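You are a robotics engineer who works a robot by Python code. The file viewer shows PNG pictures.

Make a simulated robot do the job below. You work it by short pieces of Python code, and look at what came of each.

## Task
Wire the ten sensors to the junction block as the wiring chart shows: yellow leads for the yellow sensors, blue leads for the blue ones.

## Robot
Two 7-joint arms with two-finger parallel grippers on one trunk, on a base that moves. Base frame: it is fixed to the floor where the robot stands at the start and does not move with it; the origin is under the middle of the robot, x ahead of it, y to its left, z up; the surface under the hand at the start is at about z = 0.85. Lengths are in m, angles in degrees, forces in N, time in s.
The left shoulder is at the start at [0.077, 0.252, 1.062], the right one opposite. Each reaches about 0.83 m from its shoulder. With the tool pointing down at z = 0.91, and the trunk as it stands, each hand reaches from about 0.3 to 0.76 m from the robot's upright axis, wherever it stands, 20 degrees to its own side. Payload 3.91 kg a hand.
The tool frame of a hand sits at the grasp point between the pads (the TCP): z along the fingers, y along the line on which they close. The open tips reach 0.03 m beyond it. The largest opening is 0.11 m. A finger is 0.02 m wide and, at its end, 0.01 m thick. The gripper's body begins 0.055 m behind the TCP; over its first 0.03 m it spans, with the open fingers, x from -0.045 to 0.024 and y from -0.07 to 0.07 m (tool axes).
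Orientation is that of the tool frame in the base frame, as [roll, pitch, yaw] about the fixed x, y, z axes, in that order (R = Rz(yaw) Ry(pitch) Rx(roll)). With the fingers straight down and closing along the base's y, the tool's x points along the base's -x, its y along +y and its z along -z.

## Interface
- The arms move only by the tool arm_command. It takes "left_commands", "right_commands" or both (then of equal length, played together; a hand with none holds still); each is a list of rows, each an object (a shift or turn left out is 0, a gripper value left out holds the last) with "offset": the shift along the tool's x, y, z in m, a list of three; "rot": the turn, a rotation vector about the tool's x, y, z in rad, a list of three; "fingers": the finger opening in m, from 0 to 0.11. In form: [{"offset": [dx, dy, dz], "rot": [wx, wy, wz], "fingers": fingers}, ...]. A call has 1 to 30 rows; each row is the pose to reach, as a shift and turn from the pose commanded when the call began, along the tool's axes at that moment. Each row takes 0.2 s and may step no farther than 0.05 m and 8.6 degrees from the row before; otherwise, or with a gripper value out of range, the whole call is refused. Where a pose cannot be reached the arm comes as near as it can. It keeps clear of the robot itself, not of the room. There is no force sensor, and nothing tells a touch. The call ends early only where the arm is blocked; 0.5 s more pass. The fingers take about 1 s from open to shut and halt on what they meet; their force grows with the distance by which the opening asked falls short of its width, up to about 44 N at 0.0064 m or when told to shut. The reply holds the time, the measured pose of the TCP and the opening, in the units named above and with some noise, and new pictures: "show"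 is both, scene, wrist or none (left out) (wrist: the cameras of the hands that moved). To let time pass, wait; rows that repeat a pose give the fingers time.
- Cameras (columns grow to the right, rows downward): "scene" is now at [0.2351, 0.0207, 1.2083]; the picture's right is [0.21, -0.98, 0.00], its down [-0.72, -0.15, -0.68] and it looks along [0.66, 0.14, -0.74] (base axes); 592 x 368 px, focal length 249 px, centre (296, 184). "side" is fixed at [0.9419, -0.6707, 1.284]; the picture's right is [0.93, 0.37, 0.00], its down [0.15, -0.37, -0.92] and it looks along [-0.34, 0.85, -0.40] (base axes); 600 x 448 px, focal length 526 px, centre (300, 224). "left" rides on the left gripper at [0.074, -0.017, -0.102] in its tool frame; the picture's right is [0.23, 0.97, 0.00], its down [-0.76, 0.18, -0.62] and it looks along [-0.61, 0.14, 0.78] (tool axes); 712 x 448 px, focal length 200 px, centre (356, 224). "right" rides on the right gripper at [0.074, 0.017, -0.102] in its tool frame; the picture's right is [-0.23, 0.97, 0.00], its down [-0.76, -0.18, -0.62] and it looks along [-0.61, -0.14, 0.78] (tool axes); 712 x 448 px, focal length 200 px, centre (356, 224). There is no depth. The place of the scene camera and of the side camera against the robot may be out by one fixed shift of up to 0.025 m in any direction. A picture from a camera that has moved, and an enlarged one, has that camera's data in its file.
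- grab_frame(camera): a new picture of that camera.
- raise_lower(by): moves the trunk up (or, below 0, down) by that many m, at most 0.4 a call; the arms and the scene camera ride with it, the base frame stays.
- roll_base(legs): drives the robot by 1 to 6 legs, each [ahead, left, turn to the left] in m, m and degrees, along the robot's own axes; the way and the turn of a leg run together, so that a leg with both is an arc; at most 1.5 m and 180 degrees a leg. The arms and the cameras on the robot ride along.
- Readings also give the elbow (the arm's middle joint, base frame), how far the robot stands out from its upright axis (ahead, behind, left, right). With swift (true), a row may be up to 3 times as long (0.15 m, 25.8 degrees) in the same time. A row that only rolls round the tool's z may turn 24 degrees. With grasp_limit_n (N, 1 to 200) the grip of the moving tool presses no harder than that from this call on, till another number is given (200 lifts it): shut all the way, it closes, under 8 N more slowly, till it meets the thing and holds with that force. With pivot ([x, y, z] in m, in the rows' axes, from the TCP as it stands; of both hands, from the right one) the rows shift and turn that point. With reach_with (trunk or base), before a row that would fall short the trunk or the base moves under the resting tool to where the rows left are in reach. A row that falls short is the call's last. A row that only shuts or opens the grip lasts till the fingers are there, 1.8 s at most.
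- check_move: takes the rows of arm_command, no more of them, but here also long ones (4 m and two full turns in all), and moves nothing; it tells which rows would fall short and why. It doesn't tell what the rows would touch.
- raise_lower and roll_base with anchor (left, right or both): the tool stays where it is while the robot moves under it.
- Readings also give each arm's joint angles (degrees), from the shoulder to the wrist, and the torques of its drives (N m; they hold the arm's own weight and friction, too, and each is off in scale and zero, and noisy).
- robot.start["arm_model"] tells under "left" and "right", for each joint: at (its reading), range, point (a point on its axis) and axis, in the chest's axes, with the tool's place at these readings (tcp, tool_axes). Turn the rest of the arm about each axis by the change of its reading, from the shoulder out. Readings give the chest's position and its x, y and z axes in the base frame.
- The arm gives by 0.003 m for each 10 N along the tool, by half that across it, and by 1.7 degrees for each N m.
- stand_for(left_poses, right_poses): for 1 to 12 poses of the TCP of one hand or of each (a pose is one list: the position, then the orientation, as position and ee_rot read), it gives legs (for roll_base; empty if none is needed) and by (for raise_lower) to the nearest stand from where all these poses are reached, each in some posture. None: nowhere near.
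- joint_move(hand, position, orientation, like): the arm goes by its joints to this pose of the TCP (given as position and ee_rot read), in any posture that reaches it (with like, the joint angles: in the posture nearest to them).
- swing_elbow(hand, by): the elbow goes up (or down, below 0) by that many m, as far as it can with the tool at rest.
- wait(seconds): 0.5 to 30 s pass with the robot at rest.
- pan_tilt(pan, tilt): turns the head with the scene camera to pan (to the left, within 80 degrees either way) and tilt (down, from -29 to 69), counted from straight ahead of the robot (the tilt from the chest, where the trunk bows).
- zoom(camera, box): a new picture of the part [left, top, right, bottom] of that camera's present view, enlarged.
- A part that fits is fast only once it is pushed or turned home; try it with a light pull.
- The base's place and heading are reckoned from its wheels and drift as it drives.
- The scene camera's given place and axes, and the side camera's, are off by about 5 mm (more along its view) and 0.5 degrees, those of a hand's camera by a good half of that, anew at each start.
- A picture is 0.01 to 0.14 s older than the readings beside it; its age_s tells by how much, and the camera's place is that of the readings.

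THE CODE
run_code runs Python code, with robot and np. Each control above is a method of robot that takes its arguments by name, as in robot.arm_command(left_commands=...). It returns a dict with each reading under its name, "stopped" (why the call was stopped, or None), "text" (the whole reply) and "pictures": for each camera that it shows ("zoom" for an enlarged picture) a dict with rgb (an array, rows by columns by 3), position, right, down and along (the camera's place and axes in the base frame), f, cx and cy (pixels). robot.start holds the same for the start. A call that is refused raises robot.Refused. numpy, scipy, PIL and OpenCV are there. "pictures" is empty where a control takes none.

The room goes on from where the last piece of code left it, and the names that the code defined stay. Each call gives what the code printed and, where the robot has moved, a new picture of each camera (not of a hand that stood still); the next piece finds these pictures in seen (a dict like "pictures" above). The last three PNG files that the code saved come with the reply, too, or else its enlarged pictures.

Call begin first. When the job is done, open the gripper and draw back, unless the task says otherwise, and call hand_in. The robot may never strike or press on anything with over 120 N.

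Request:
begin()

```text
The code runs in /workdir/runs/start0.
t: 0.0
left_position: [0.4412, 0.2729, 1.144]
left_ee_rot: [-179.9, 0.1, -179.9]
left_grip_width: 0.1098
left_joint angles: [154.6, 50.4, -84.1, 100.7, 118.3, -115.2, 57.9]
left_joint torques: [12.65, -3.27, 5.52, -3.13, 0.02, 0.04, 0.03]
left_elbow: [0.2726, 0.4898, 1.1921]
right_position: [0.4224, -0.0924, 1.1882]
right_ee_rot: [179.9, 0.1, 179.8]
right_grip_width: 0.1102
right_joint angles: [153.3, 22.7, -74.0, 90.1, -58.2, 115.2, -100.9]
right_joint torques: [16.9, 1.05, 4.66, -1.9, 0.19, -0.08, 0.03]
right_elbow: [0.3446, -0.3532, 1.2347]
trunk travel left (down, up): [-0.325, 0.189]
robot x, y, heading: [-0.0012, 0.0006, 0.2]
stands out: [0.492, 0.311, 0.56, 0.426]
chest position: [0.0596, 0.0003, 1.0727]
chest axes: [[0.8457, 0.0, -0.5337], [0.0, 1.0, 0.0], [0.5337, 0.0, 0.8457]]
head pan, tilt: [12.1, 47.5]
at 0 s; pictures: scene, right, left, side
```

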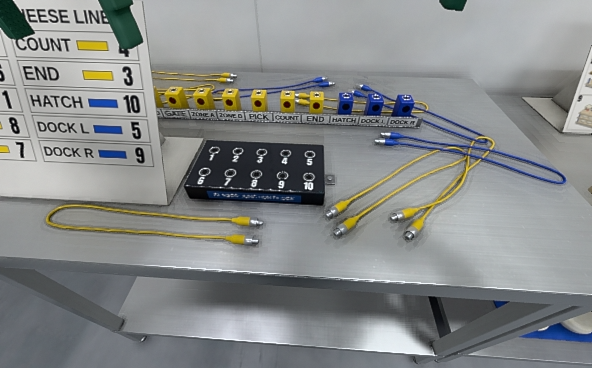

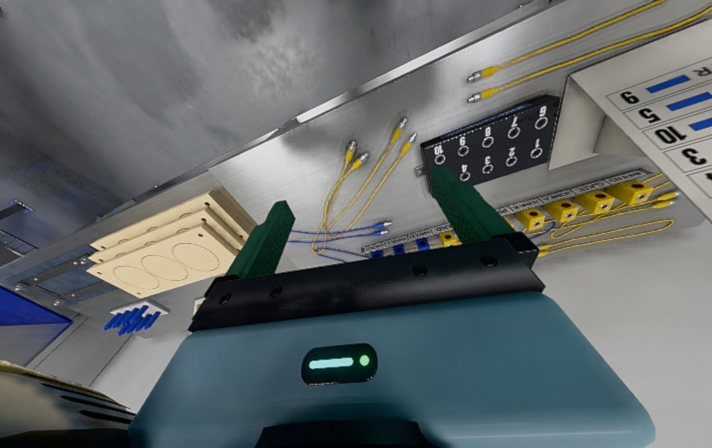

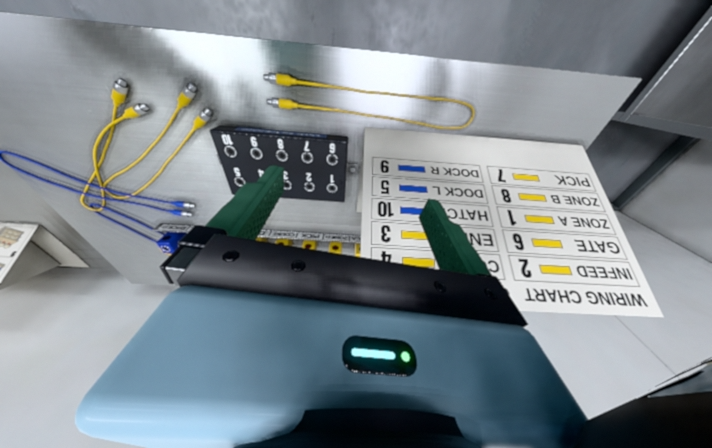

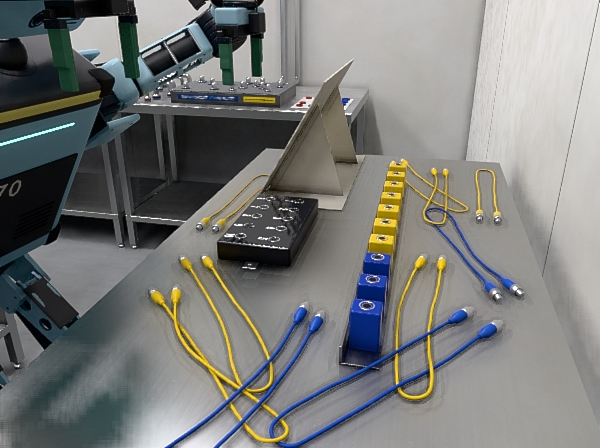

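```python
print(robot.start.keys())
print(robot.start['text'])
for k,v in robot.start['pictures'].items():
    print(k,{a:b for a,b in v.items() if a!='rgb'})
print(robot.start['arm_model'])
r=robot.zoom(camera='scene',box=[140,60,440,230])
r=robot.zoom(camera='side',box=[180,160,420,340])
r=robot.zoom(camera='side',box=[340,130,560,320])
```

```text
dict_keys(['stopped', 'text', 't', 'left_position', 'left_ee_rot', 'left_grip_width', 'left_joint angles', 'left_joint torques', 'left_elbow', 'right_position', 'right_ee_rot', 'right_grip_width', 'right_joint angles', 'right_joint torques', 'right_elbow', 'trunk travel left (down, up)', 'robot x, y, heading', 'stands out', 'chest position', 'chest axes', 'head pan, tilt', 'pictures', 'arm_model'])
t: 0.0
left_position: [0.4412, 0.2729, 1.144]
left_ee_rot: [-179.9, 0.1, -179.9]
left_grip_width: 0.1098
left_joint angles: [154.6, 50.4, -84.1, 100.7, 118.3, -115.2, 57.9]
left_joint torques: [12.65, -3.27, 5.52, -3.13, 0.02, 0.04, 0.03]
left_elbow: [0.2726, 0.4898, 1.1921]
right_position: [0.4224, -0.0924, 1.1882]
right_ee_rot: [179.9, 0.1, 179.8]
right_grip_width: 0.1102
right_joint angles: [153.3, 22.7, -74.0, 90.1, -58.2, 115.2, -100.9]
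right_joint torques: [16.9, 1.05, 4.66, -1.9, 0.19, -0.08, 0.03]
right_elbow: [0.3446, -0.3532, 1.2347]
trunk travel left (down, up): [-0.325, 0.189]
robot x, y, heading: [-0.0012, 0.0006, 0.2]
stands out: [0.492, 0.311, 0.56, 0.426]
chest position: [0.0596, 0.0003, 1.0727]
chest axes: [[0.8457, 0.0, -0.5337], [0.0, 1.0, 0.0], [0.5337, 0.0, 0.8457]]
head pan, tilt: [12.1, 47.5]
scene {'position': array([0.2351, 0.0207, 1.2083]), 'right': array([ 0.2094, -0.9778,  0.    ]), 'down': array([-0.7205, -0.1543, -0.6761]), 'along': array([ 0.6611,  0.1416, -0.7368]), 'f': 248.8, 'cx': 296.0, 'cy': 184.0, 'age_s': 0.049}
right {'position': array([ 0.3485, -0.0756,  1.2908]), 'right': array([ 2.291e-01,  9.734e-01, -9.000e-04]), 'down': array([ 0.7614, -0.1786,  0.6232]), 'along': array([ 0.6064, -0.1435, -0.7821]), 'f': 199.6, 'cx': 356.0, 'cy': 224.0, 'age_s': 0.031}
left {'position': array([0.3678, 0.258 , 1.2467]), 'right': array([-0.229 ,  0.9735, -0.0025]), 'down': array([0.7611, 0.1807, 0.6229]), 'along': array([ 0.6068,  0.1407, -0.7822]), 'f': 199.6, 'cx': 356.0, 'cy': 224.0, 'age_s': 0.025}
side {'position': array([ 0.9419, -0.6707,  1.284 ]), 'right': array([0.9302, 0.3671, 0.    ]), 'down': array([ 0.1466, -0.3714, -0.9168]), 'along': array([-0.3366,  0.8528, -0.3993]), 'f': 526.0, 'cx': 300.0, 'cy': 224.0, 'age_s': 0.052}
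{'left': {'at': [154.63, 50.4, -84.08, 100.66, 118.25, -115.17, 57.91], 'range': [[-66.0, 170.0], [-23.0, 147.0], [-147.0, 147.0], [2.0, 144.0], [-164.0, 164.0], [-115.0, 115.0], [-172.0, 172.0]], 'point': [[0.02, 0.182, 0.0], [0.02, 0.252, 0.0], [0.0473, 0.3289, 0.0575], [0.118, 0.4894, 0.2138], [0.1451, 0.4334, 0.2955], [0.1828, 0.2735, 0.4245], [0.2121, 0.2734, 0.378]], 'axis': [[0.0, -1.0, 0.0], [-0.9035, 0.0, 0.4285], [-0.2731, -0.7706, -0.5759], [0.9328, -0.0658, -0.3544], [-0.1807, 0.7655, -0.6175], [-0.7163, -0.5327, -0.4508], [-0.5332, 0.0011, 0.846]], 'slides': [False, False, False, False, False, False, False], 'tcp': [0.2841, 0.2733, 0.2638], 'tool_axes': [[-0.846, -0.0017, -0.5332], [-0.0009, 1.0, -0.0018], [0.5332, -0.0011, -0.846]]}, 'right': {'at': [153.34, 22.67, -74.02, 90.09, -58.16, 115.16, -100.94], 'range': [[-66.0, 170.0], [-23.0, 147.0], [-147.0, 147.0], [2.0, 144.0], [-164.0, 164.0], [-115.0, 115.0], [-172.0, 172.0]], 'point': [[0.02, -0.182, 0.0], [0.02, -0.252, 0.0], [0.0613, -0.2905, 0.0823], [0.1554, -0.3537, 0.2881], [0.1599, -0.2779, 0.3574], [0.1431, -0.0925, 0.4521], [0.1725, -0.0924, 0.4056]], 'axis': [[0.0, -1.0, 0.0], [0.8937, 0.0, -0.4487], [0.414, -0.3854, 0.8246], [-0.9068, -0.254, 0.3366], [-0.0804, 0.8877, 0.4534], [-0.83, 0.1923, -0.5236], [0.5338, 0.0013, -0.8456]], 'slides': [False, False, False, False, False, False, False], 'tcp': [0.2445, -0.0922, 0.2914], 'tool_axes': [[-0.8456, 0.0026, -0.5337], [0.0015, 1.0, 0.0025], [0.5338, 0.0013, -0.8456]]}}
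at 0 s; pictures: 002_zoom.png, 003_zoom.png, 004_zoom.png
```

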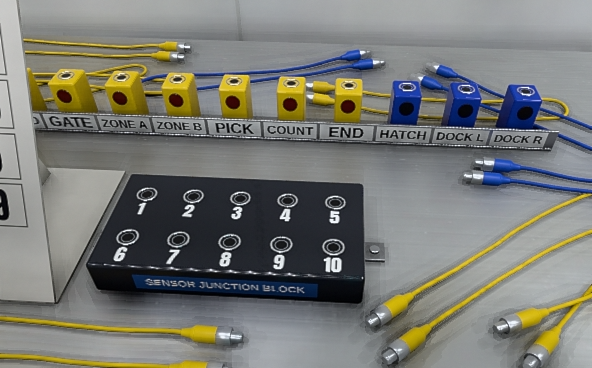

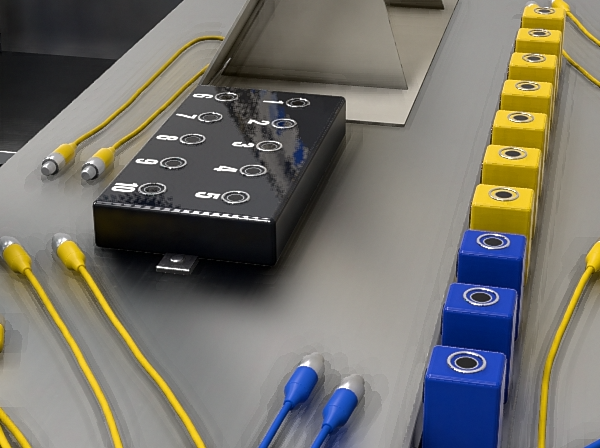

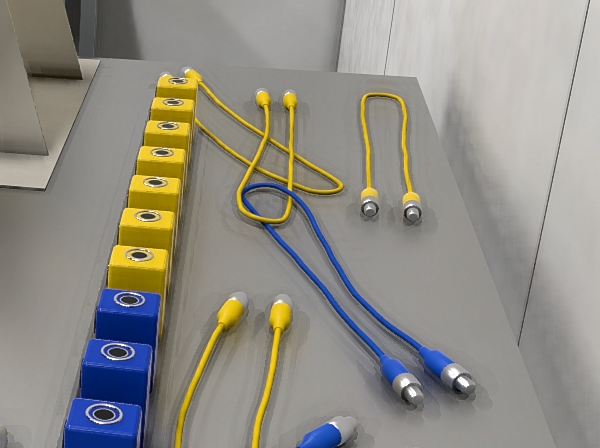

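```python
import cv2, time
from PIL import Image
from scipy.spatial.transform import Rotation as Rot
np.set_printoptions(precision=4,suppress=True,linewidth=150)
def save(img,name):
    Image.fromarray(np.ascontiguousarray(img)).save(name)
r=robot.zoom(camera='left',box=[350,110,680,330]); save(r['pictures']['zoom']['rgb'][::-1,::-1],'a.png')
r=robot.zoom(camera='side',box=[460,260,540,320]); save(r['pictures']['zoom']['rgb'],'b.png')
r=robot.zoom(camera='scene',box=[200,200,290,260]); save(r['pictures']['zoom']['rgb'],'c.png')
print({a:b for a,b in r['pictures']['zoom'].items() if a!='rgb'})
```

```text
{'position': array([0.2351, 0.0207, 1.2083]), 'right': array([ 0.2094, -0.9778,  0.    ]), 'down': array([-0.7205, -0.1543, -0.6761]), 'along': array([ 0.6611,  0.1416, -0.7368]), 'f': 1525.9, 'cx': 608.8, 'cy': -98.1, 'age_s': 0.049}
at 0 s; pictures: a.png, b.png, c.png
```

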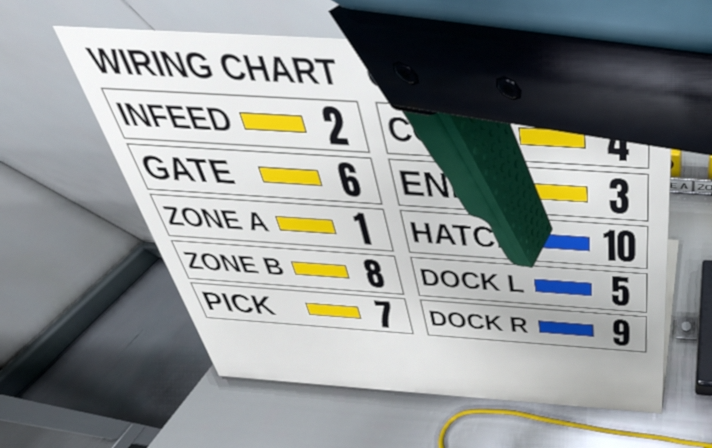

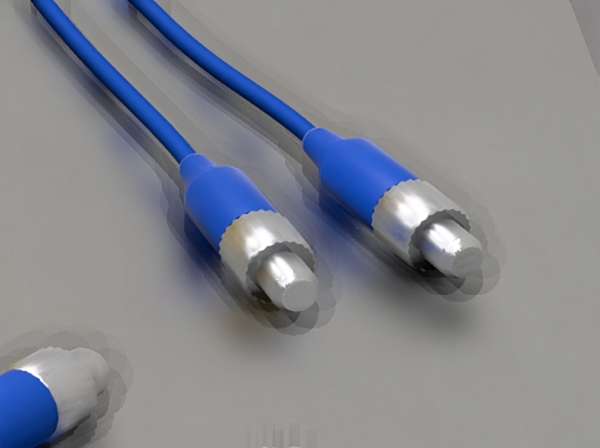

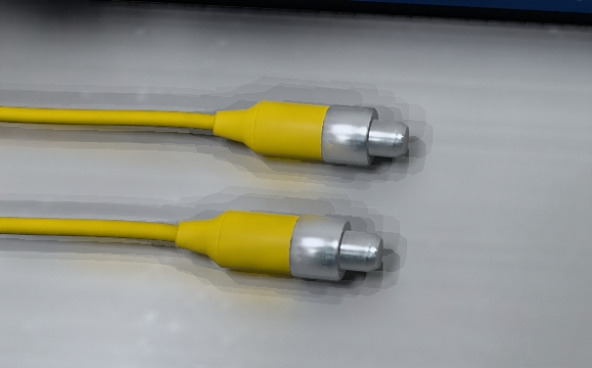

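```python
def ray(c,u,v):
    d=c['along']+c['right']*(u-c['cx'])/c['f']+c['down']*(v-c['cy'])/c['f']
    return np.array(c['position']),d/np.linalg.norm(d)
def onz(c,u,v,z):
    p,d=ray(c,u,v); return p+d*(z-p[2])/d[2]
def proj(c,P):
    P=np.asarray(P)-c['position']
    return np.stack([c['cx']+c['f']*(P@c['right'])/(P@c['along']),c['cy']+c['f']*(P@c['down'])/(P@c['along'])],-1)
def tri(obs):
    A=np.zeros((3,3));b=np.zeros(3);rs=[ray(*o) for o in obs]
    for p,d in rs:
        M=np.eye(3)-np.outer(d,d);A+=M;b+=M@p
    X=np.linalg.solve(A,b)
    return X,[round(float(np.linalg.norm(np.cross(X-p,d))),4) for p,d in rs]
S=robot.start['pictures']
print('p10',tri([(S['left'],231,152),(S['right'],440,159)]))
print('p6',tri([(S['left'],332,159),(S['right'],541,124)]))
print('p1',tri([(S['left'],332,188),(S['right'],536,153)]))
print('p10 scene/side',tri([(S['scene'],309,176),(S['side'],241,236)]))
print('plug',tri([(S['left'],283,79),(S['right'],489,72)]))
for n,(u,v) in dict(dockr=(405,96),end=(317,93),gate=(174,89),p5=(310,154),p10=(309,176),p1=(214,150),p6=(204,172)).items():
    print(n,onz(S['scene'],u,v,0.885))
for n,(u,v) in dict(fl=(0,257),fr=(590,303),br=(470,79),bl=(160,66)).items():
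    print(n,onz(S['scene'],u,v,0.85))
ims=[]
for pan,tilt in [(-50,40),(50,40),(0,20)]:
    r=robot.pan_tilt(pan=pan,tilt=tilt); ims.append(r['pictures']['scene']['rgb'])
save(np.vstack(ims),'a.png')
r=robot.pan_tilt(pan=0,tilt=45)
```

```text
p10 (array([0.5417, 0.0612, 0.8757]), [0.0015, 0.0015])
p6 (array([0.5133, 0.2448, 0.877 ]), [0.0004, 0.0004])
p1 (array([0.5732, 0.2543, 0.8758]), [0.0007, 0.0007])
p10 scene/side (array([0.5397, 0.0638, 0.8976]), [0.0023, 0.0023])
plug (array([0.4113, 0.1475, 0.8533]), [0.0004, 0.0004])
dockr [ 0.8897 -0.1301  0.885 ]
end [0.8574 0.097  0.885 ]
gate [0.7981 0.48   0.885 ]
p5 [0.6099 0.0726 0.885 ]
p10 [0.5494 0.0639 0.885 ]
p1 [0.5815 0.264  0.885 ]
p6 [0.519  0.2551 0.885 ]
fl [0.3119 0.5033 0.85  ]
fr [ 0.4257 -0.3469  0.85  ]
br [ 1.1173 -0.358   0.85  ]
bl [1.     0.6658 0.85  ]
at 7 s; pictures: scene, side, a.png
```

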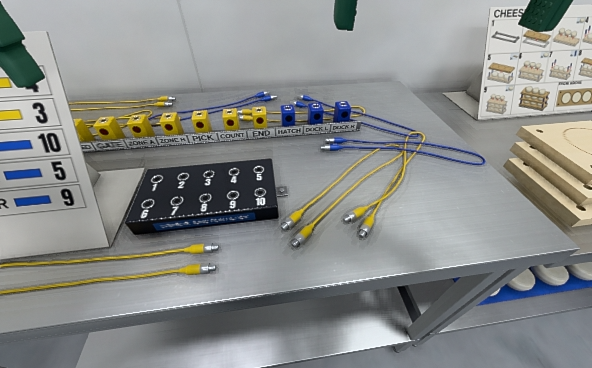

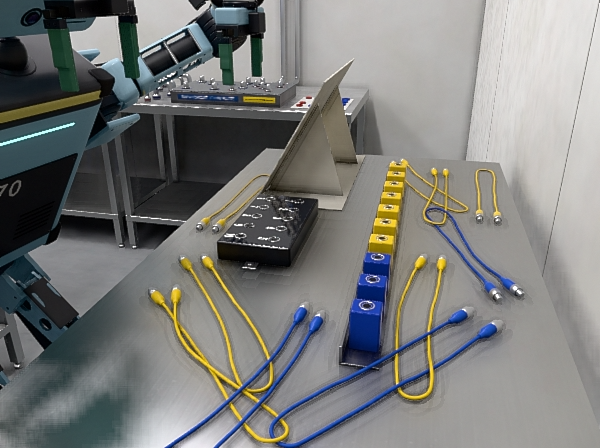

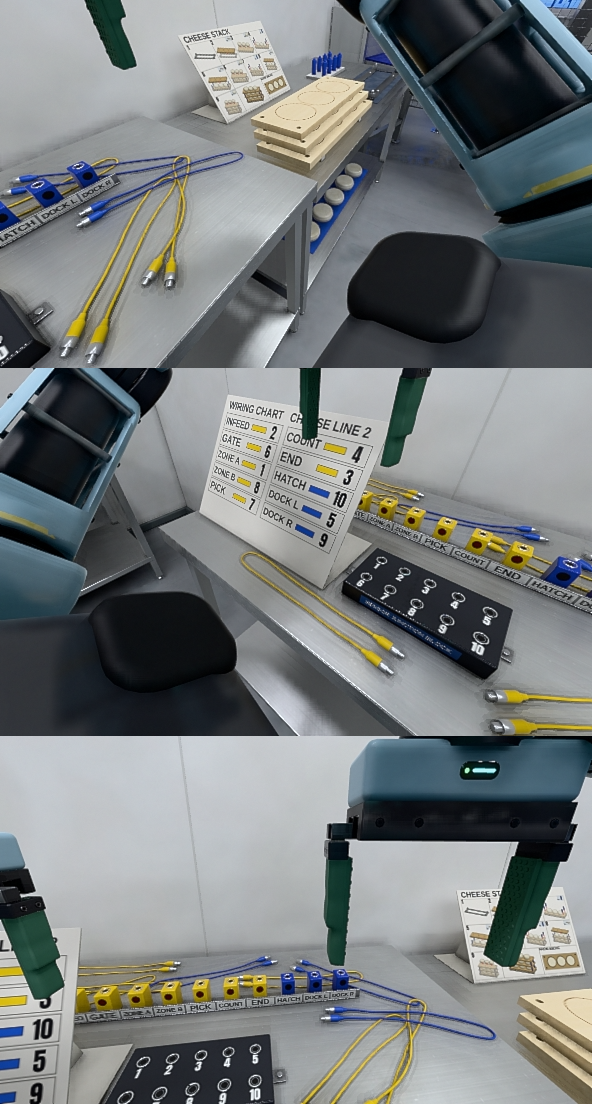

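```python
ST={'r':None}
def upd(r):
    ST['r']=r; return r
def RPY(e): return Rot.from_euler('xyz',e,degrees=True).as_matrix()
def EUL(R): return Rot.from_matrix(R).as_euler('xyz',degrees=True)
def pose(h,r=None):
    r=r or ST['r']; return np.array(r[h+'_position']),RPY(r[h+'_ee_rot'])
def Rz(a): return Rot.from_euler('z',a,degrees=True).as_matrix()
def Ry(a): return Rot.from_euler('y',a,degrees=True).as_matrix()
def Rx(a): return Rot.from_euler('x',a,degrees=True).as_matrix()
R0=np.diag([-1.,1,-1])
def TR(az,tilt):
    # tool z leans toward azimuth az by tilt from straight down; tilt>0: camera(+x) side is down/behind... az=0,tilt=0 is the standard pose
    return Rz(az)@Ry(-tilt)@R0
def mkrows(p0,Ra,p1,Rb,step=0.04,astep=7,fingers=None,nmin=1):
    d=Ra.T@(p1-p0); w=Rot.from_matrix(Ra.T@Rb).as_rotvec()
    n=max(nmin,int(np.ceil(np.linalg.norm(d)/step)),int(np.ceil(np.degrees(np.linalg.norm(w))/astep)))
    rows=[]
    for i in range(1,n+1):
        row={'offset':(d*i/n).tolist(),'rot':(w*i/n).tolist()}
        if fingers is not None: row['fingers']=float(fingers)
        rows.append(row)
    return rows
def status(h=None):
    r=ST['r']
    for k in ([h] if h else ['left','right']):
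        print(k,r[k+'_position'],r[k+'_ee_rot'],'w',r[k+'_grip_width'],'q',r[k+'_joint angles'],'elb',r[k+'_elbow'])
def go(h,p,R=None,step=0.04,astep=7,fingers=None,**kw):
    p=np.array(p,float)
    while True:
        p0,Ra=pose(h)
        Rb=Ra if R is None else R
        rows=mkrows(p0,Ra,p,Rb,step,astep,fingers)
        r=upd(robot.arm_command(**{h+'_commands':rows[:30]},**kw))
        if r['stopped']:
            print('STOPPED',r['stopped']); return False
        if len(rows)<=30: break
    p0,Ra=pose(h)
    e=np.linalg.norm(p0-p)
    if e>0.004: print('off by',p0-p, r['text'][:300]); return False
    return True
def chk(h,p,R):
    p0,Ra=pose(h)
    rows=mkrows(p0,Ra,np.array(p,float),R,0.1,20)
    return robot.check_move(**{h+'_commands':rows})
upd(r)
print(chk('right',[0.5,-0.15,1.0],R0))
go('right',[0.5,-0.15,1.0],R0); status()
print(ST['r']['text'])
r=robot.zoom(camera='side',box=[0,40,300,300])
```

```text
{'stopped': None, 'text': 'every row is in reach', 'every row is in reach': '', 'pictures': {}}
left [0.4412, 0.2728, 1.1442] [-179.9, 0.1, -179.9] w 0.1098 q [155.0, 50.3, -83.9, 100.4, 118.4, -115.5, 57.9] elb [0.2751, 0.4875, 1.1889]
right [0.4974, -0.1491, 1.0] [179.9, 0.0, 179.9] w 0.1102 q [137.8, 35.0, -87.6, 101.4, -75.2, 98.3, -112.2] elb [0.3558, -0.4166, 1.1336]
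t: 8.8
left_position: [0.4412, 0.2728, 1.1442]
left_ee_rot: [-179.9, 0.1, -179.9]
left_grip_width: 0.1098
left_joint angles: [155.0, 50.3, -83.9, 100.4, 118.4, -115.5, 57.9]
left_joint torques: [12.67, -3.4, 5.4, -3.13, -0.01, 0.04, 0.01]
left_elbow: [0.2751, 0.4875, 1.1889]
right_position: [0.4974, -0.1491, 1.0]
right_ee_rot: [179.9, 0.0, 179.9]
right_grip_width: 0.1102
right_joint angles: [137.8, 35.0, -87.6, 101.4, -75.2, 98.3, -112.2]
right_joint torques: [19.53, -0.39, 6.22, -1.29, 0.04, -0.08, -0.02]
right_elbow: [0.3558, -0.4166, 1.1336]
right joints allow a turn about the tool's z of: [300.0, -60.0]
trunk travel left (down, up): [-0.325, 0.189]
robot x, y, heading: [-0.0012, 0.0006, 0.2]
stands out: [0.546, 0.312, 0.559, 0.483]
chest position: [0.0599, 0.0006, 1.071]
chest axes: [[0.8443, 0.0, -0.5358], [0.0, 1.0, 0.0], [0.5358, 0.0, 0.8443]]
head pan, tilt: [0.1, 45.0]
at 9 s; pictures: scene, right, side, 015_zoom.png
```

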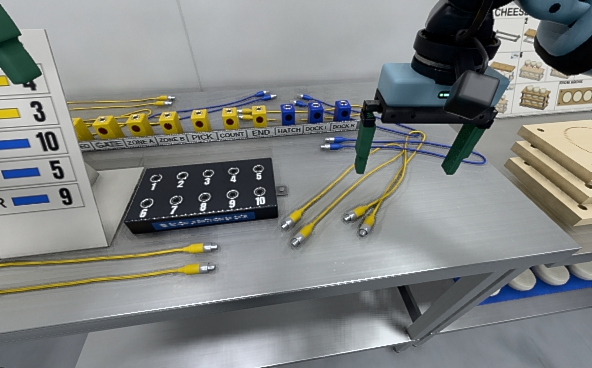

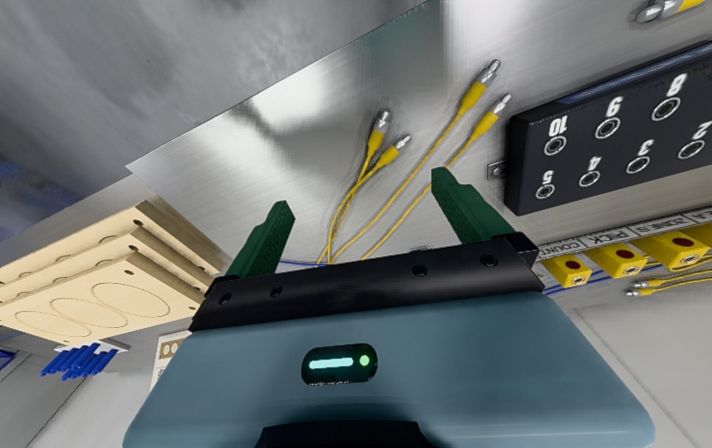

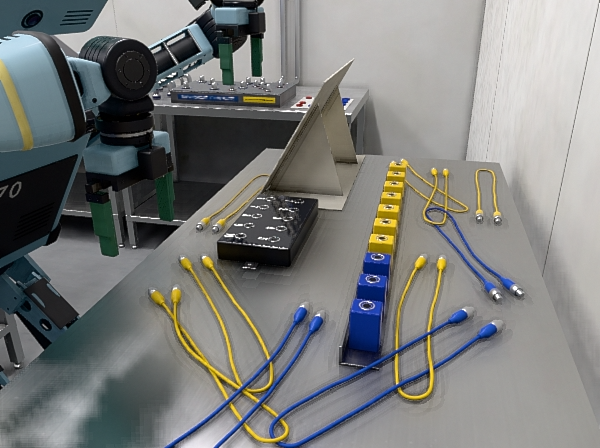

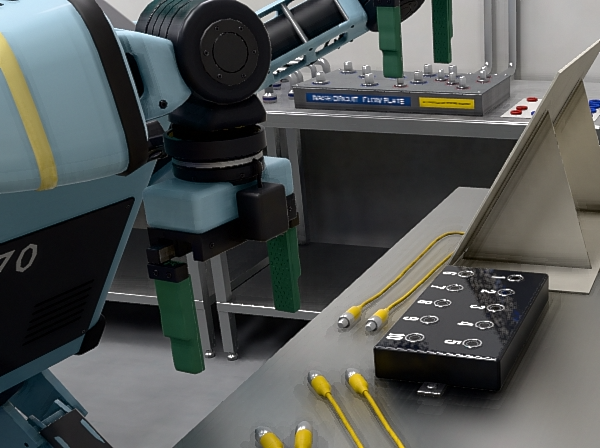

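```python
upd(robot.wait(seconds=0.5)); status('right')
go('right',[0.55,-0.17,1.0],TR(30,0),fingers=0.015); status('right')
upd(robot.wait(seconds=1)); status('right')
def zoomat(cam,P,half,c=None):
    c=c or robot.grab_frame(camera=cam)['pictures'][cam]
    u,v=proj(c,P); H,W=c['rgb'].shape[:2]
    hw=half; hh=half*H/W
    u=min(max(u,hw),W-hw); v=min(max(v,hh),H-hh)
    return robot.zoom(camera=cam,box=[int(round(u-hw)),int(round(v-hh)),int(round(u+hw)),int(round(v+hh))])['pictures']['zoom']
p,R=pose('right')
z=zoomat('side',p+[0,0,0.06],150)
z=zoomat('scene',p+[0,0,0.03],100)
z=zoomat('right',p+[0,0,-0.015],70)
```

```text
right [0.4977, -0.1491, 1.0] [179.9, 0.1, 179.9] w 0.1102 q [137.8, 35.0, -87.6, 101.3, -75.3, 98.3, -112.2] elb [0.3558, -0.4166, 1.1336]
right [0.5525, -0.171, 1.0009] [180.0, -0.4, -149.7] w 0.0149 q [134.9, 32.7, -85.8, 88.4, -79.4, 101.5, -153.0] elb [0.3664, -0.4077, 1.1277]
right [0.552, -0.1706, 1.0011] [-179.9, -0.4, -149.8] w 0.0149 q [134.9, 32.7, -85.8, 88.6, -79.4, 101.5, -152.7] elb [0.3664, -0.4077, 1.1277]
at 12 s; pictures: scene, right, side, 021_zoom.png, 023_zoom.png, 025_zoom.png
```

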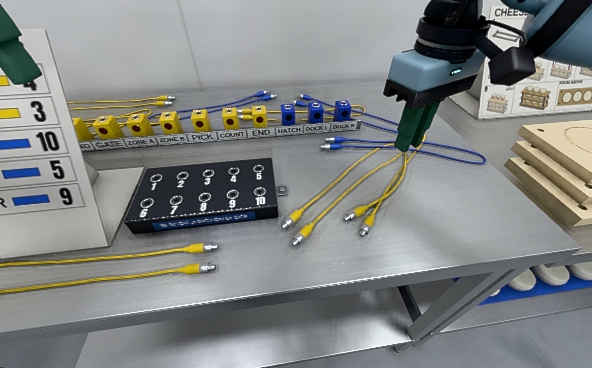

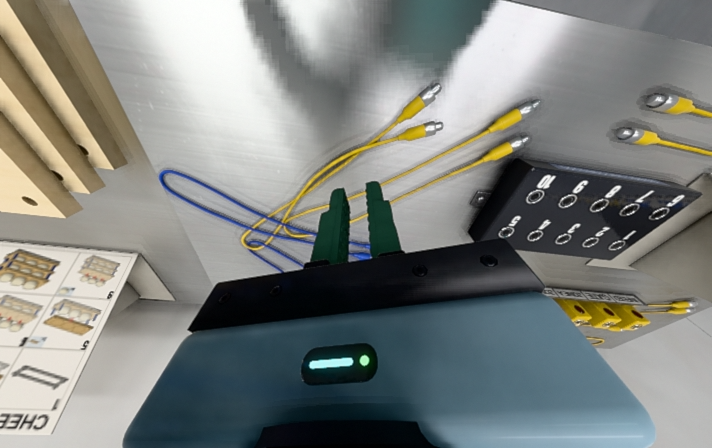

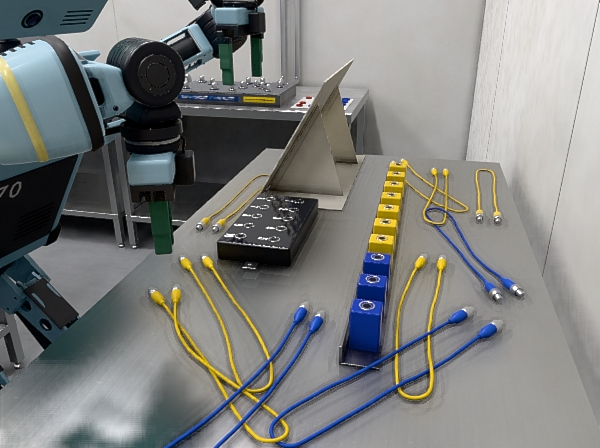

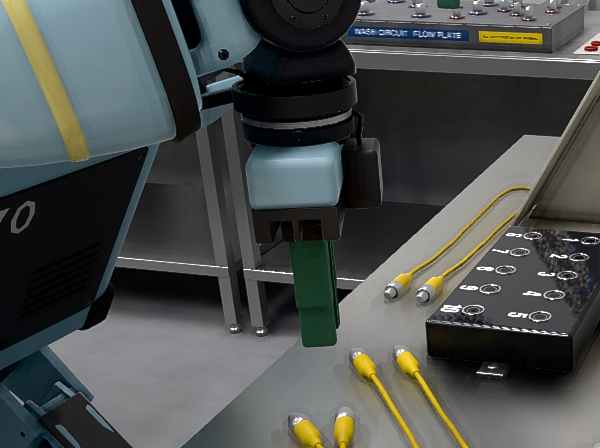

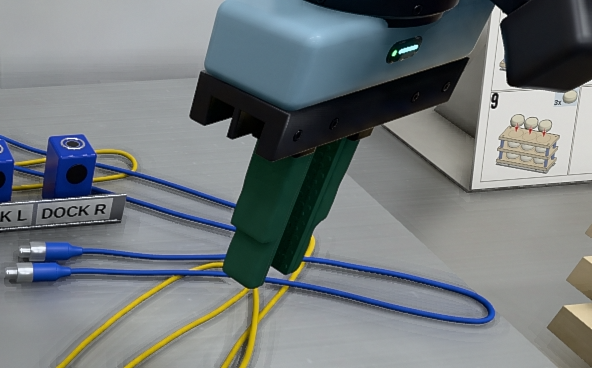

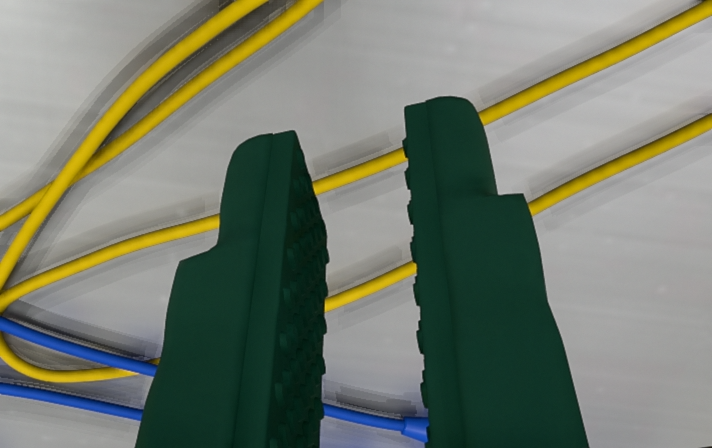

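```python
print('chart top R',tri([(S['side'],354,58),(seen['scene'],48,31)]))
print('chart bottom R',tri([(S['side'],264,190),(seen['scene'],111,246)]))
print('chart top L',onz(S['left'],663,317,1.09), 'botL',onz(S['left'],584,146,0.848),'botR',onz(S['left'],364,128,0.848))
print('chart topL side',onz(S['side'],327,77,1.11))
print('base plate',onz(S['side'],343,210,0.868),onz(S['side'],366,155,0.868))
print('dockR',tri([(S['side'],367,305),(seen['scene'],343,103)]))
print('END',tri([(S['side'],382,236),(seen['scene'],260,108)]))
print('infeed',onz(S['side'],398,163,0.92))
print('table BL',onz(S['side'],499,162,0.868),'FL',onz(S['side'],265,148,0.868))
go('right',[0.62,0.03,1.03],TR(9,0),fingers=0.11); status('right')
upd(robot.wait(seconds=.5))
z=zoomat('right',[0.56,0.15,0.877],130)
```

```text
chart top R (array([0.645 , 0.355 , 1.1432]), [0.0289, 0.0289])
chart bottom R (array([0.4591, 0.3032, 0.8769]), [0.0198, 0.0198])
chart top L [0.5603 0.8023 1.09  ] botL [0.3863 0.7163 0.848 ] botR [0.4531 0.2922 0.848 ]
chart topL side [0.5408 0.5155 1.11  ]
base plate [0.6484 0.3199 0.868 ] [0.5854 0.742  0.868 ]
dockR (array([ 0.8108, -0.1122,  0.9231]), [0.0025, 0.0025])
END (array([0.7819, 0.0873, 0.9267]), [0.0039, 0.0039])
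infeed [0.7179 0.5273 0.92  ]
table BL [0.9391 0.8083 0.868 ] FL [0.2876 0.7044 0.868 ]
off by [-0.001  -0.0039 -0.0012] t: 13.3
left_position: [0.4411, 0.2726, 1.1441]
left_ee_rot: [180.0, 0.1, -179.9]
left_grip_width: 0.1098
left_joint angles: [153.8, 50.7, -84.4, 101.3, 117.9, -114.5, 57.9]
left_joint torques: [12.22, -2.69, 5.62, -2.88, 0.02, 0.08, -0.01]
left_elbow: [0.2716, 0.4906, 1.1921]
right_position: [0.619
right [0.619, 0.0261, 1.0288] [179.8, -0.1, -170.9] w 0.1096 q [136.4, -9.8, -86.8, 34.2, -82.3, 102.1, -143.8] elb [0.39, -0.1665, 1.1514]
at 14 s; pictures: scene, right, side, 030_zoom.png
```

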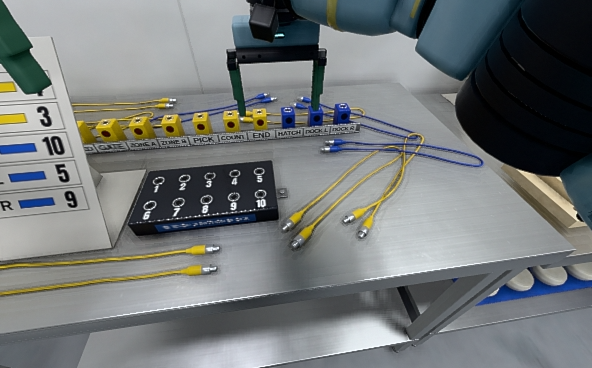

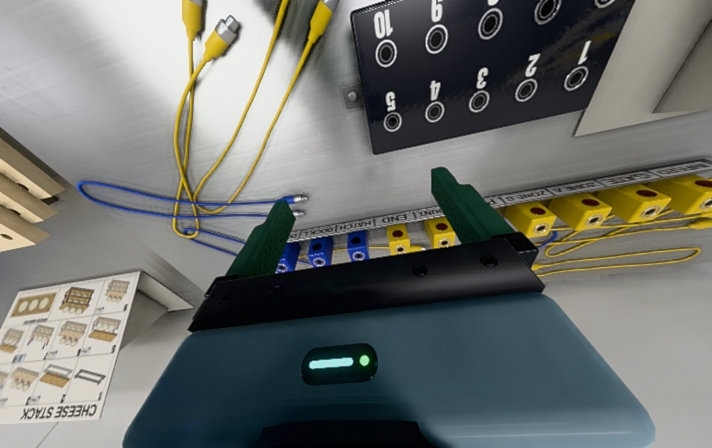

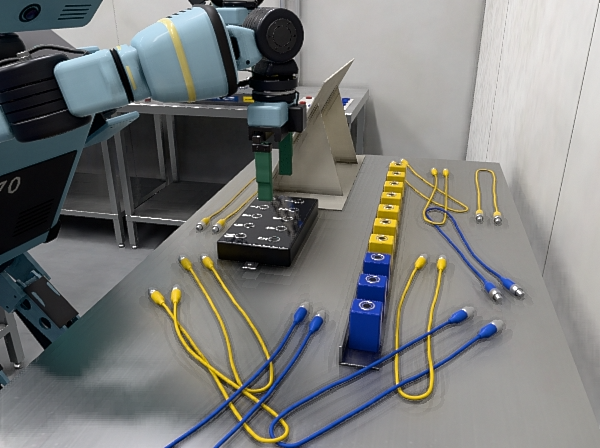

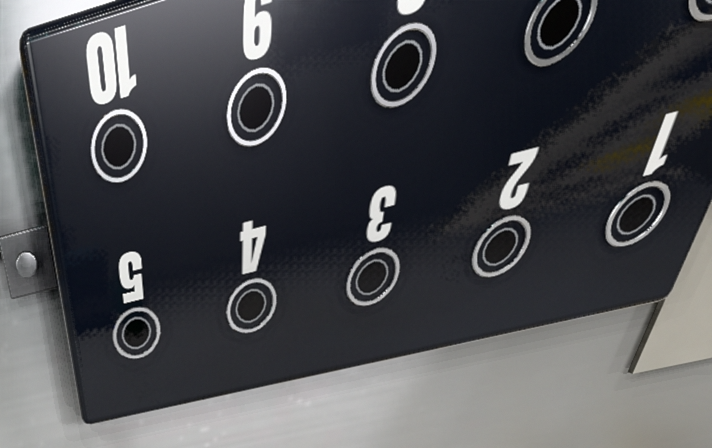

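```python
go('right',[0.5,-0.2,1.05],TR(9,0))
print(chk('right',[0.33,-0.42,1.03],TR(75,0)))
go('right',[0.33,-0.42,1.03],TR(75,0)); status('right')
upd(robot.wait(seconds=.5))
print(ST['r']['stands out'])
```

```text
{'stopped': None, 'text': 'right hand would fall short: row 3, 4 (row 3: joint 6, 7 at its end (1 is at the shoulder); short by 0.035 m and 8.0 degrees; another posture of the arm reaches the last pose; with reach_with the robot looks for a place from which the rows are in reach)', 'right hand would fall short': 'row 3, 4 (row 3: joint 6, 7 at its end (1 is at the shoulder); short by 0.035 m and 8.0 degrees; another posture of the arm reaches the last pose; with reach_with the robot looks for a place from which the rows are in reach)', 'pictures': {}}
off by [0.0641 0.0846 0.0063] t: 17.8
left_position: [0.4414, 0.2729, 1.1438]
left_ee_rot: [-179.9, 0.1, -179.9]
left_grip_width: 0.1098
left_joint angles: [155.1, 50.6, -85.1, 100.9, 118.4, -114.5, 57.7]
left_joint torques: [12.91, -3.64, 5.74, -3.36, 0.04, -0.04, 0.03]
left_elbow: [0.272, 0.489, 1.1949]
right_position: [0.3941
right [0.3941, -0.3354, 1.0363] [-180.0, -0.3, -130.0] w 0.1096 q [127.0, 68.5, -64.1, 121.4, -71.4, 114.7, -172.6] elb [0.2212, -0.5514, 1.0876]
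[0.492, 0.311, 0.56, 0.626]
at 18 s; pictures: scene, right, side
```

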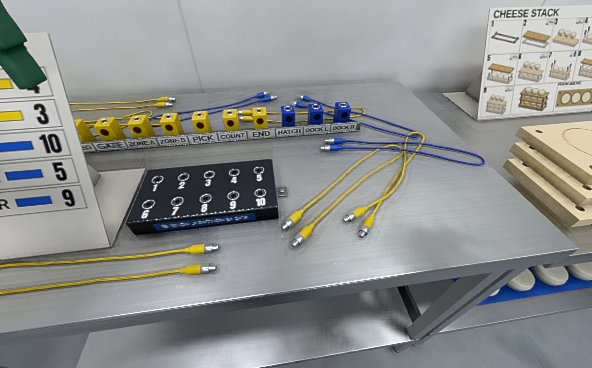

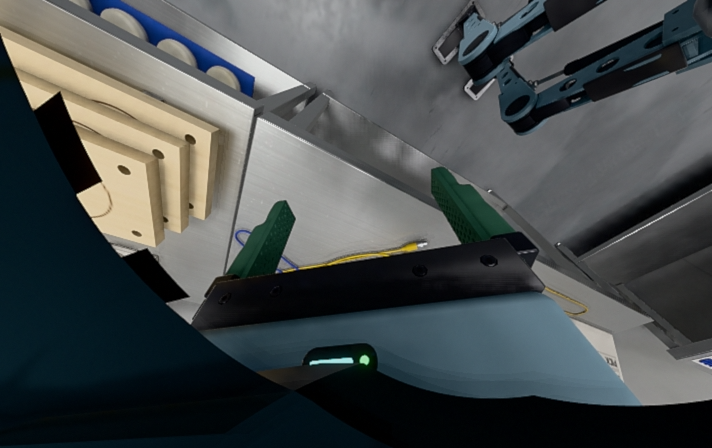

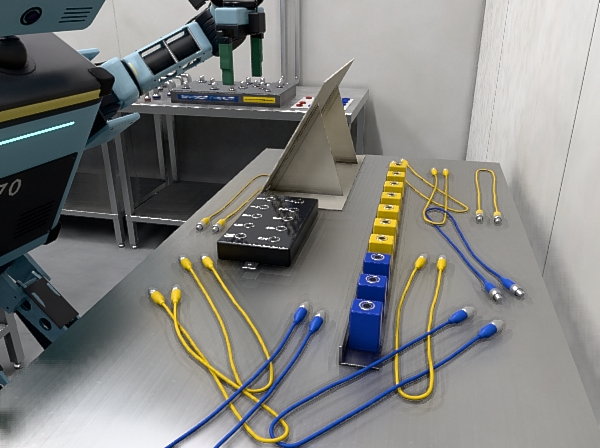

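```python
def go(h,p,R=None,step=0.04,astep=7,fingers=None,check=True,tol=0.006,**kw):
    p=np.array(p,float)
    if check:
        p0,Ra=pose(h); Rb=Ra if R is None else R
        if np.linalg.norm(p-p0)>0.01 or Rot.from_matrix(Ra.T@Rb).magnitude()>0.05:
            c=chk(h,p,Rb)
            if 'every row is in reach' not in c['text']:
                raise RuntimeError('CHECK '+c['text'])
    while True:
        p0,Ra=pose(h)
        Rb=Ra if R is None else R
        rows=mkrows(p0,Ra,p,Rb,step,astep,fingers)
        r=upd(robot.arm_command(**{h+'_commands':rows[:30]},**kw))
        if r['stopped']:
            raise RuntimeError('STOPPED '+str(r['stopped']))
        if len(rows)<=30: break
    p0,Ra=pose(h)
    e=np.linalg.norm(p0-p)
    if e>tol: raise RuntimeError('off by %s %s'%(p0-p,[l for l in r['text'].split('\n') if 'short' in l]))
    return True
go('right',[0.48,-0.2,1.08],TR(0,0))
status('right')
def ony(c,u,v,y):
    p,d=ray(c,u,v); return p+d*(y-p[1])/d[1]
for n,(u,v,y) in dict(chest=(107,105,-0.05),chest2=(75,180,-0.05),belly=(58,232,-0.05),knee=(78,318,-0.12),hip=(30,255,-0.12)).items(): print(n,ony(S['side'],u,v,y))
AM=robot.start['arm_model']
def fk(h,q):
    m=AM[h]; R=np.eye(3); t=np.zeros(3); ax=[];pt=[]
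    for i in range(7):
        a=np.array(m['axis'][i]);a=a/np.linalg.norm(a);p=np.array(m['point'][i])
        ax.append(R@a);pt.append(R@p+t)
        th=np.radians(q[i]-m['at'][i]);K=np.array([[0,-a[2],a[1]],[a[2],0,-a[0]],[-a[1],a[0],0]])
        Ri=np.eye(3)+np.sin(th)*K+(1-np.cos(th))*K@K
        t=t+R@(p-Ri@p);R=R@Ri
    return R@np.array(m['tcp'])+t,R@np.array(m['tool_axes']).T,np.array(ax),np.array(pt)
def chest(r=None):
    r=r or ST['r']; return np.array(r['chest position']),np.array(r['chest axes']).T
cp,cR=chest()
for h in ['left','right']:
    p,R,ax,pt=fk(h,ST['r'][h+'_joint angles']); print(cp+cR@p,EUL(cR@R),pose(h)[0]); print(cp+pt@cR.T)
r=upd(robot.pan_tilt(pan=0,tilt=69))
```

```text
right [0.4784, -0.2012, 1.08] [179.9, 0.0, -179.9] w 0.1096 q [146.0, 41.5, -85.1, 100.8, -67.9, 106.3, -116.8] elb [0.3209, -0.4524, 1.1724]
chest [ 0.3917 -0.05    1.1355]
chest2 [ 0.3042 -0.05    1.0085]
belly [ 0.2443 -0.05    0.9058]
knee [ 0.3288 -0.12    0.7929]
hip [ 0.2515 -0.12    0.8954]
[0.4416 0.2736 1.1446] [-179.8949    0.0151 -179.849 ] [0.441  0.2726 1.1442]
[[0.0775 0.1822 1.0625]
 [0.0775 0.2522 1.0625]
 [0.1308 0.3292 1.0971]
 [0.2729 0.4899 1.1928]
 [0.3398 0.4339 1.247 ]
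 [0.4415 0.2739 1.3346]
 [0.4415 0.2738 1.2796]]
[ 0.4786 -0.2018  1.0805] [ 179.9391    0.0271 -179.9145] [ 0.4784 -0.2012  1.08  ]
[[ 0.0775 -0.1818  1.0624]
 [ 0.0775 -0.2518  1.0624]
 [ 0.1459 -0.318   1.0925]
 [ 0.3227 -0.45    1.1731]
 [ 0.3885 -0.381   1.2117]
 [ 0.4786 -0.202   1.2705]
 [ 0.4786 -0.2019  1.2155]]
at 22 s; pictures: scene, right, side
```

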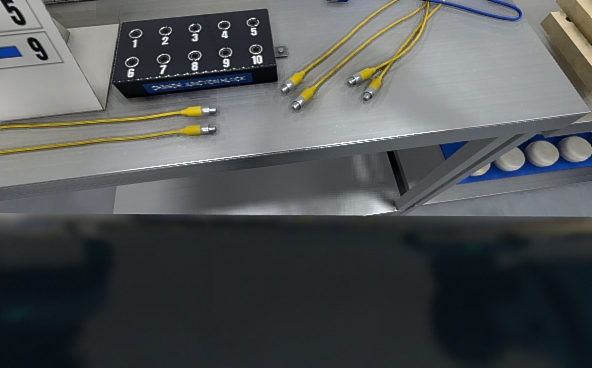

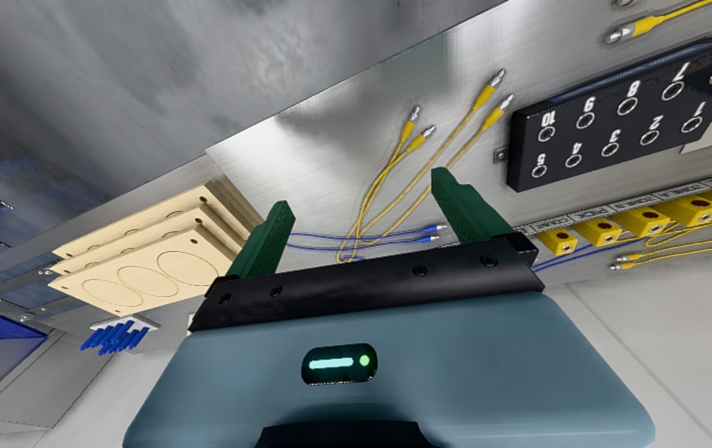

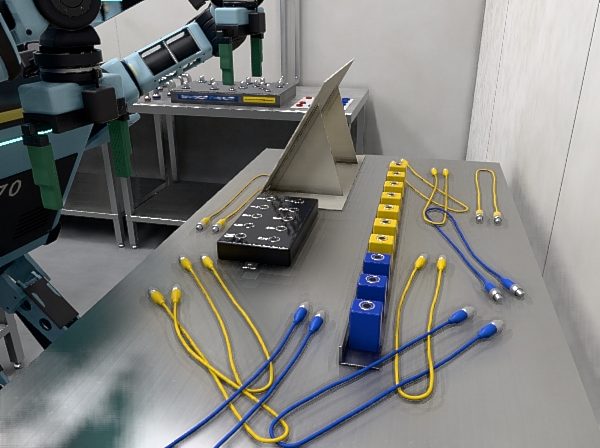

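```python
r=upd(robot.pan_tilt(pan=0,tilt=45))
go('right',[0.45,-0.3,1.05],TR(-90,0))
go('right',[0.42,-0.36,1.05],TR(-179,0))
status('right')
upd(robot.wait(seconds=.5))
c=robot.grab_frame(camera='right')['pictures']['right']
save(c['rgb'],'a.png')
```

```text
right [0.4199, -0.3593, 1.0518] [179.5, 0.0, 1.0] w 0.1096 q [155.6, 69.0, -97.6, 113.9, -69.4, 107.0, 46.1] elb [0.2005, -0.5515, 1.1433]
at 29 s; pictures: scene, right, side, a.png
```

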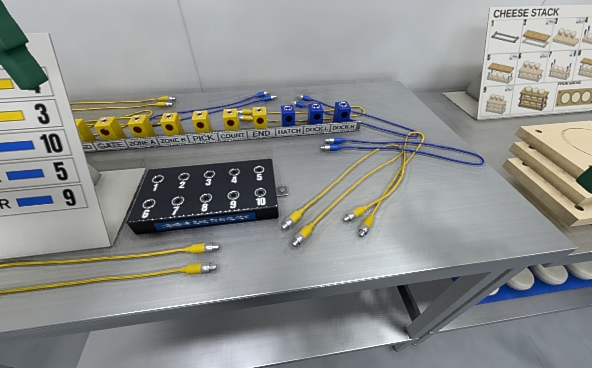

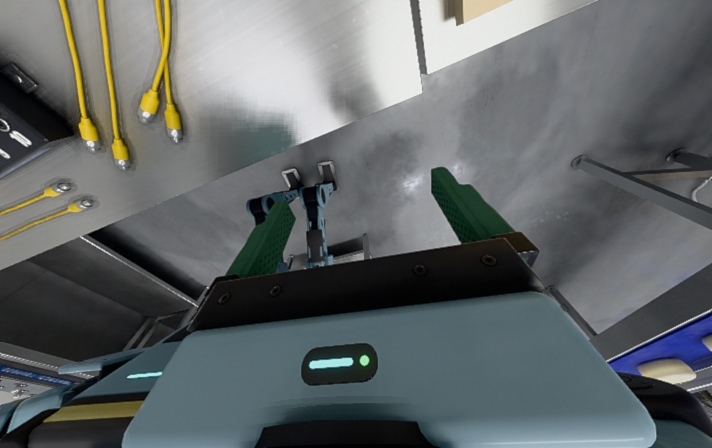

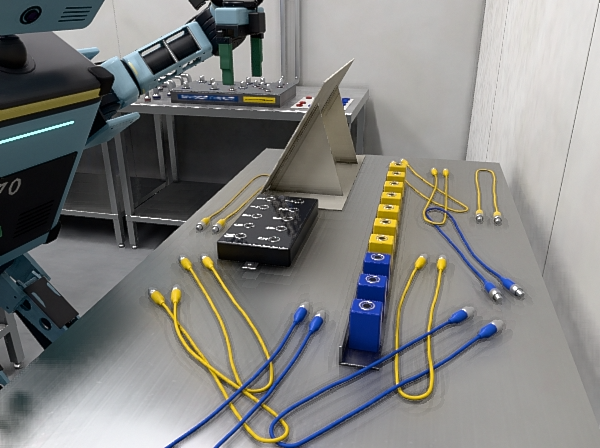

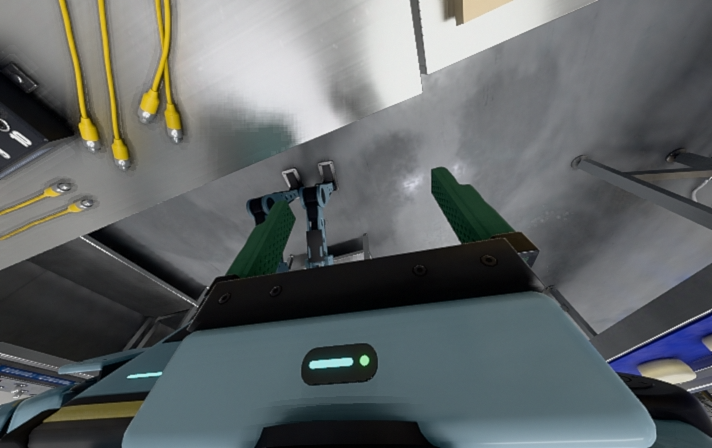

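```python
z=robot.zoom(camera='right',box=[220,140,420,280])['pictures']['zoom']
print('toe',onz(c,291,171,0.02),onz(c,326,163,0.02))
print('knee',ony(c,248,206,0.12),ony(c,315,188,-0.12))
print('table corner',onz(c,421,92,0.848),onz(c,0,268,0.848))
z=robot.zoom(camera='side',box=[0,180,240,420])['pictures']['zoom']
```

```text
toe [0.0879 0.0977 0.02  ] [ 0.091  -0.1208  0.02  ]
knee [0.1593 0.12   0.4978] [ 0.12   -0.12    0.3755]
table corner [ 0.4481 -0.4518  0.848 ] [0.3039 0.5013 0.848 ]
at 29 s; pictures: 049_zoom.png, 050_zoom.png
```

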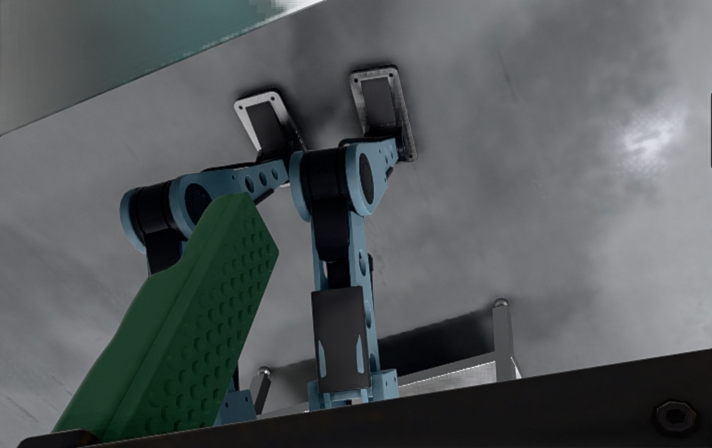

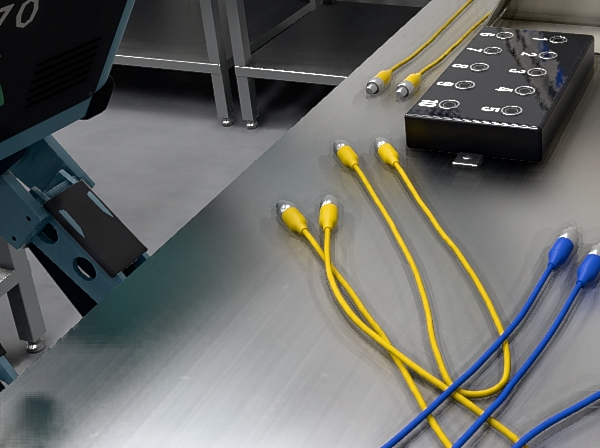

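```python
go('right',[0.45,-0.3,1.08],TR(-90,0))
go('right',[0.48,-0.28,1.1],TR(0,0))
for i in range(2):
    r=upd(robot.raise_lower(by=0.08)); print(r['stopped'],r['chest position'],r['chest axes'],r['trunk travel left (down, up)'],r['stands out'])
status()
r=upd(robot.pan_tilt(pan=9,tilt=42))
print({a:b for a,b in r['pictures']['scene'].items() if a!='rgb'})
```

```text
None [0.0441, -0.0013, 1.1526] [[0.8977, 0.0, -0.4405], [0.0, 1.0, 0.0], [0.4405, 0.0, 0.8977]] [-0.407, 0.108] [0.533, 0.288, 0.554, 0.555]
None [0.0081, -0.0002, 1.2401] [[0.9722, 0.0, -0.2341], [0.0, 1.0, -0.0001], [0.2341, 0.0001, 0.9722]] [-0.487, 0.028] [0.536, 0.28, 0.541, 0.538]
left [0.4435, 0.2731, 1.3018] [180.0, -0.3, -179.9] w 0.1098 q [130.2, 45.8, -82.9, 91.4, 111.2, -115.1, 51.7] elb [0.2527, 0.4723, 1.3536]
right [0.4812, -0.2804, 1.2577] [180.0, -0.6, 179.8] w 0.1096 q [119.1, 44.2, -76.1, 87.4, -78.4, 115.3, -132.5] elb [0.2709, -0.4614, 1.3106]
{'position': array([0.1494, 0.0161, 1.4048]), 'right': array([ 0.1539, -0.9881,  0.    ]), 'down': array([-0.6617, -0.103 , -0.7427]), 'along': array([ 0.7338,  0.1143, -0.6696]), 'f': 248.8, 'cx': 296.0, 'cy': 184.0, 'age_s': 0.048}
at 40 s; pictures: scene, right, left, side
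```

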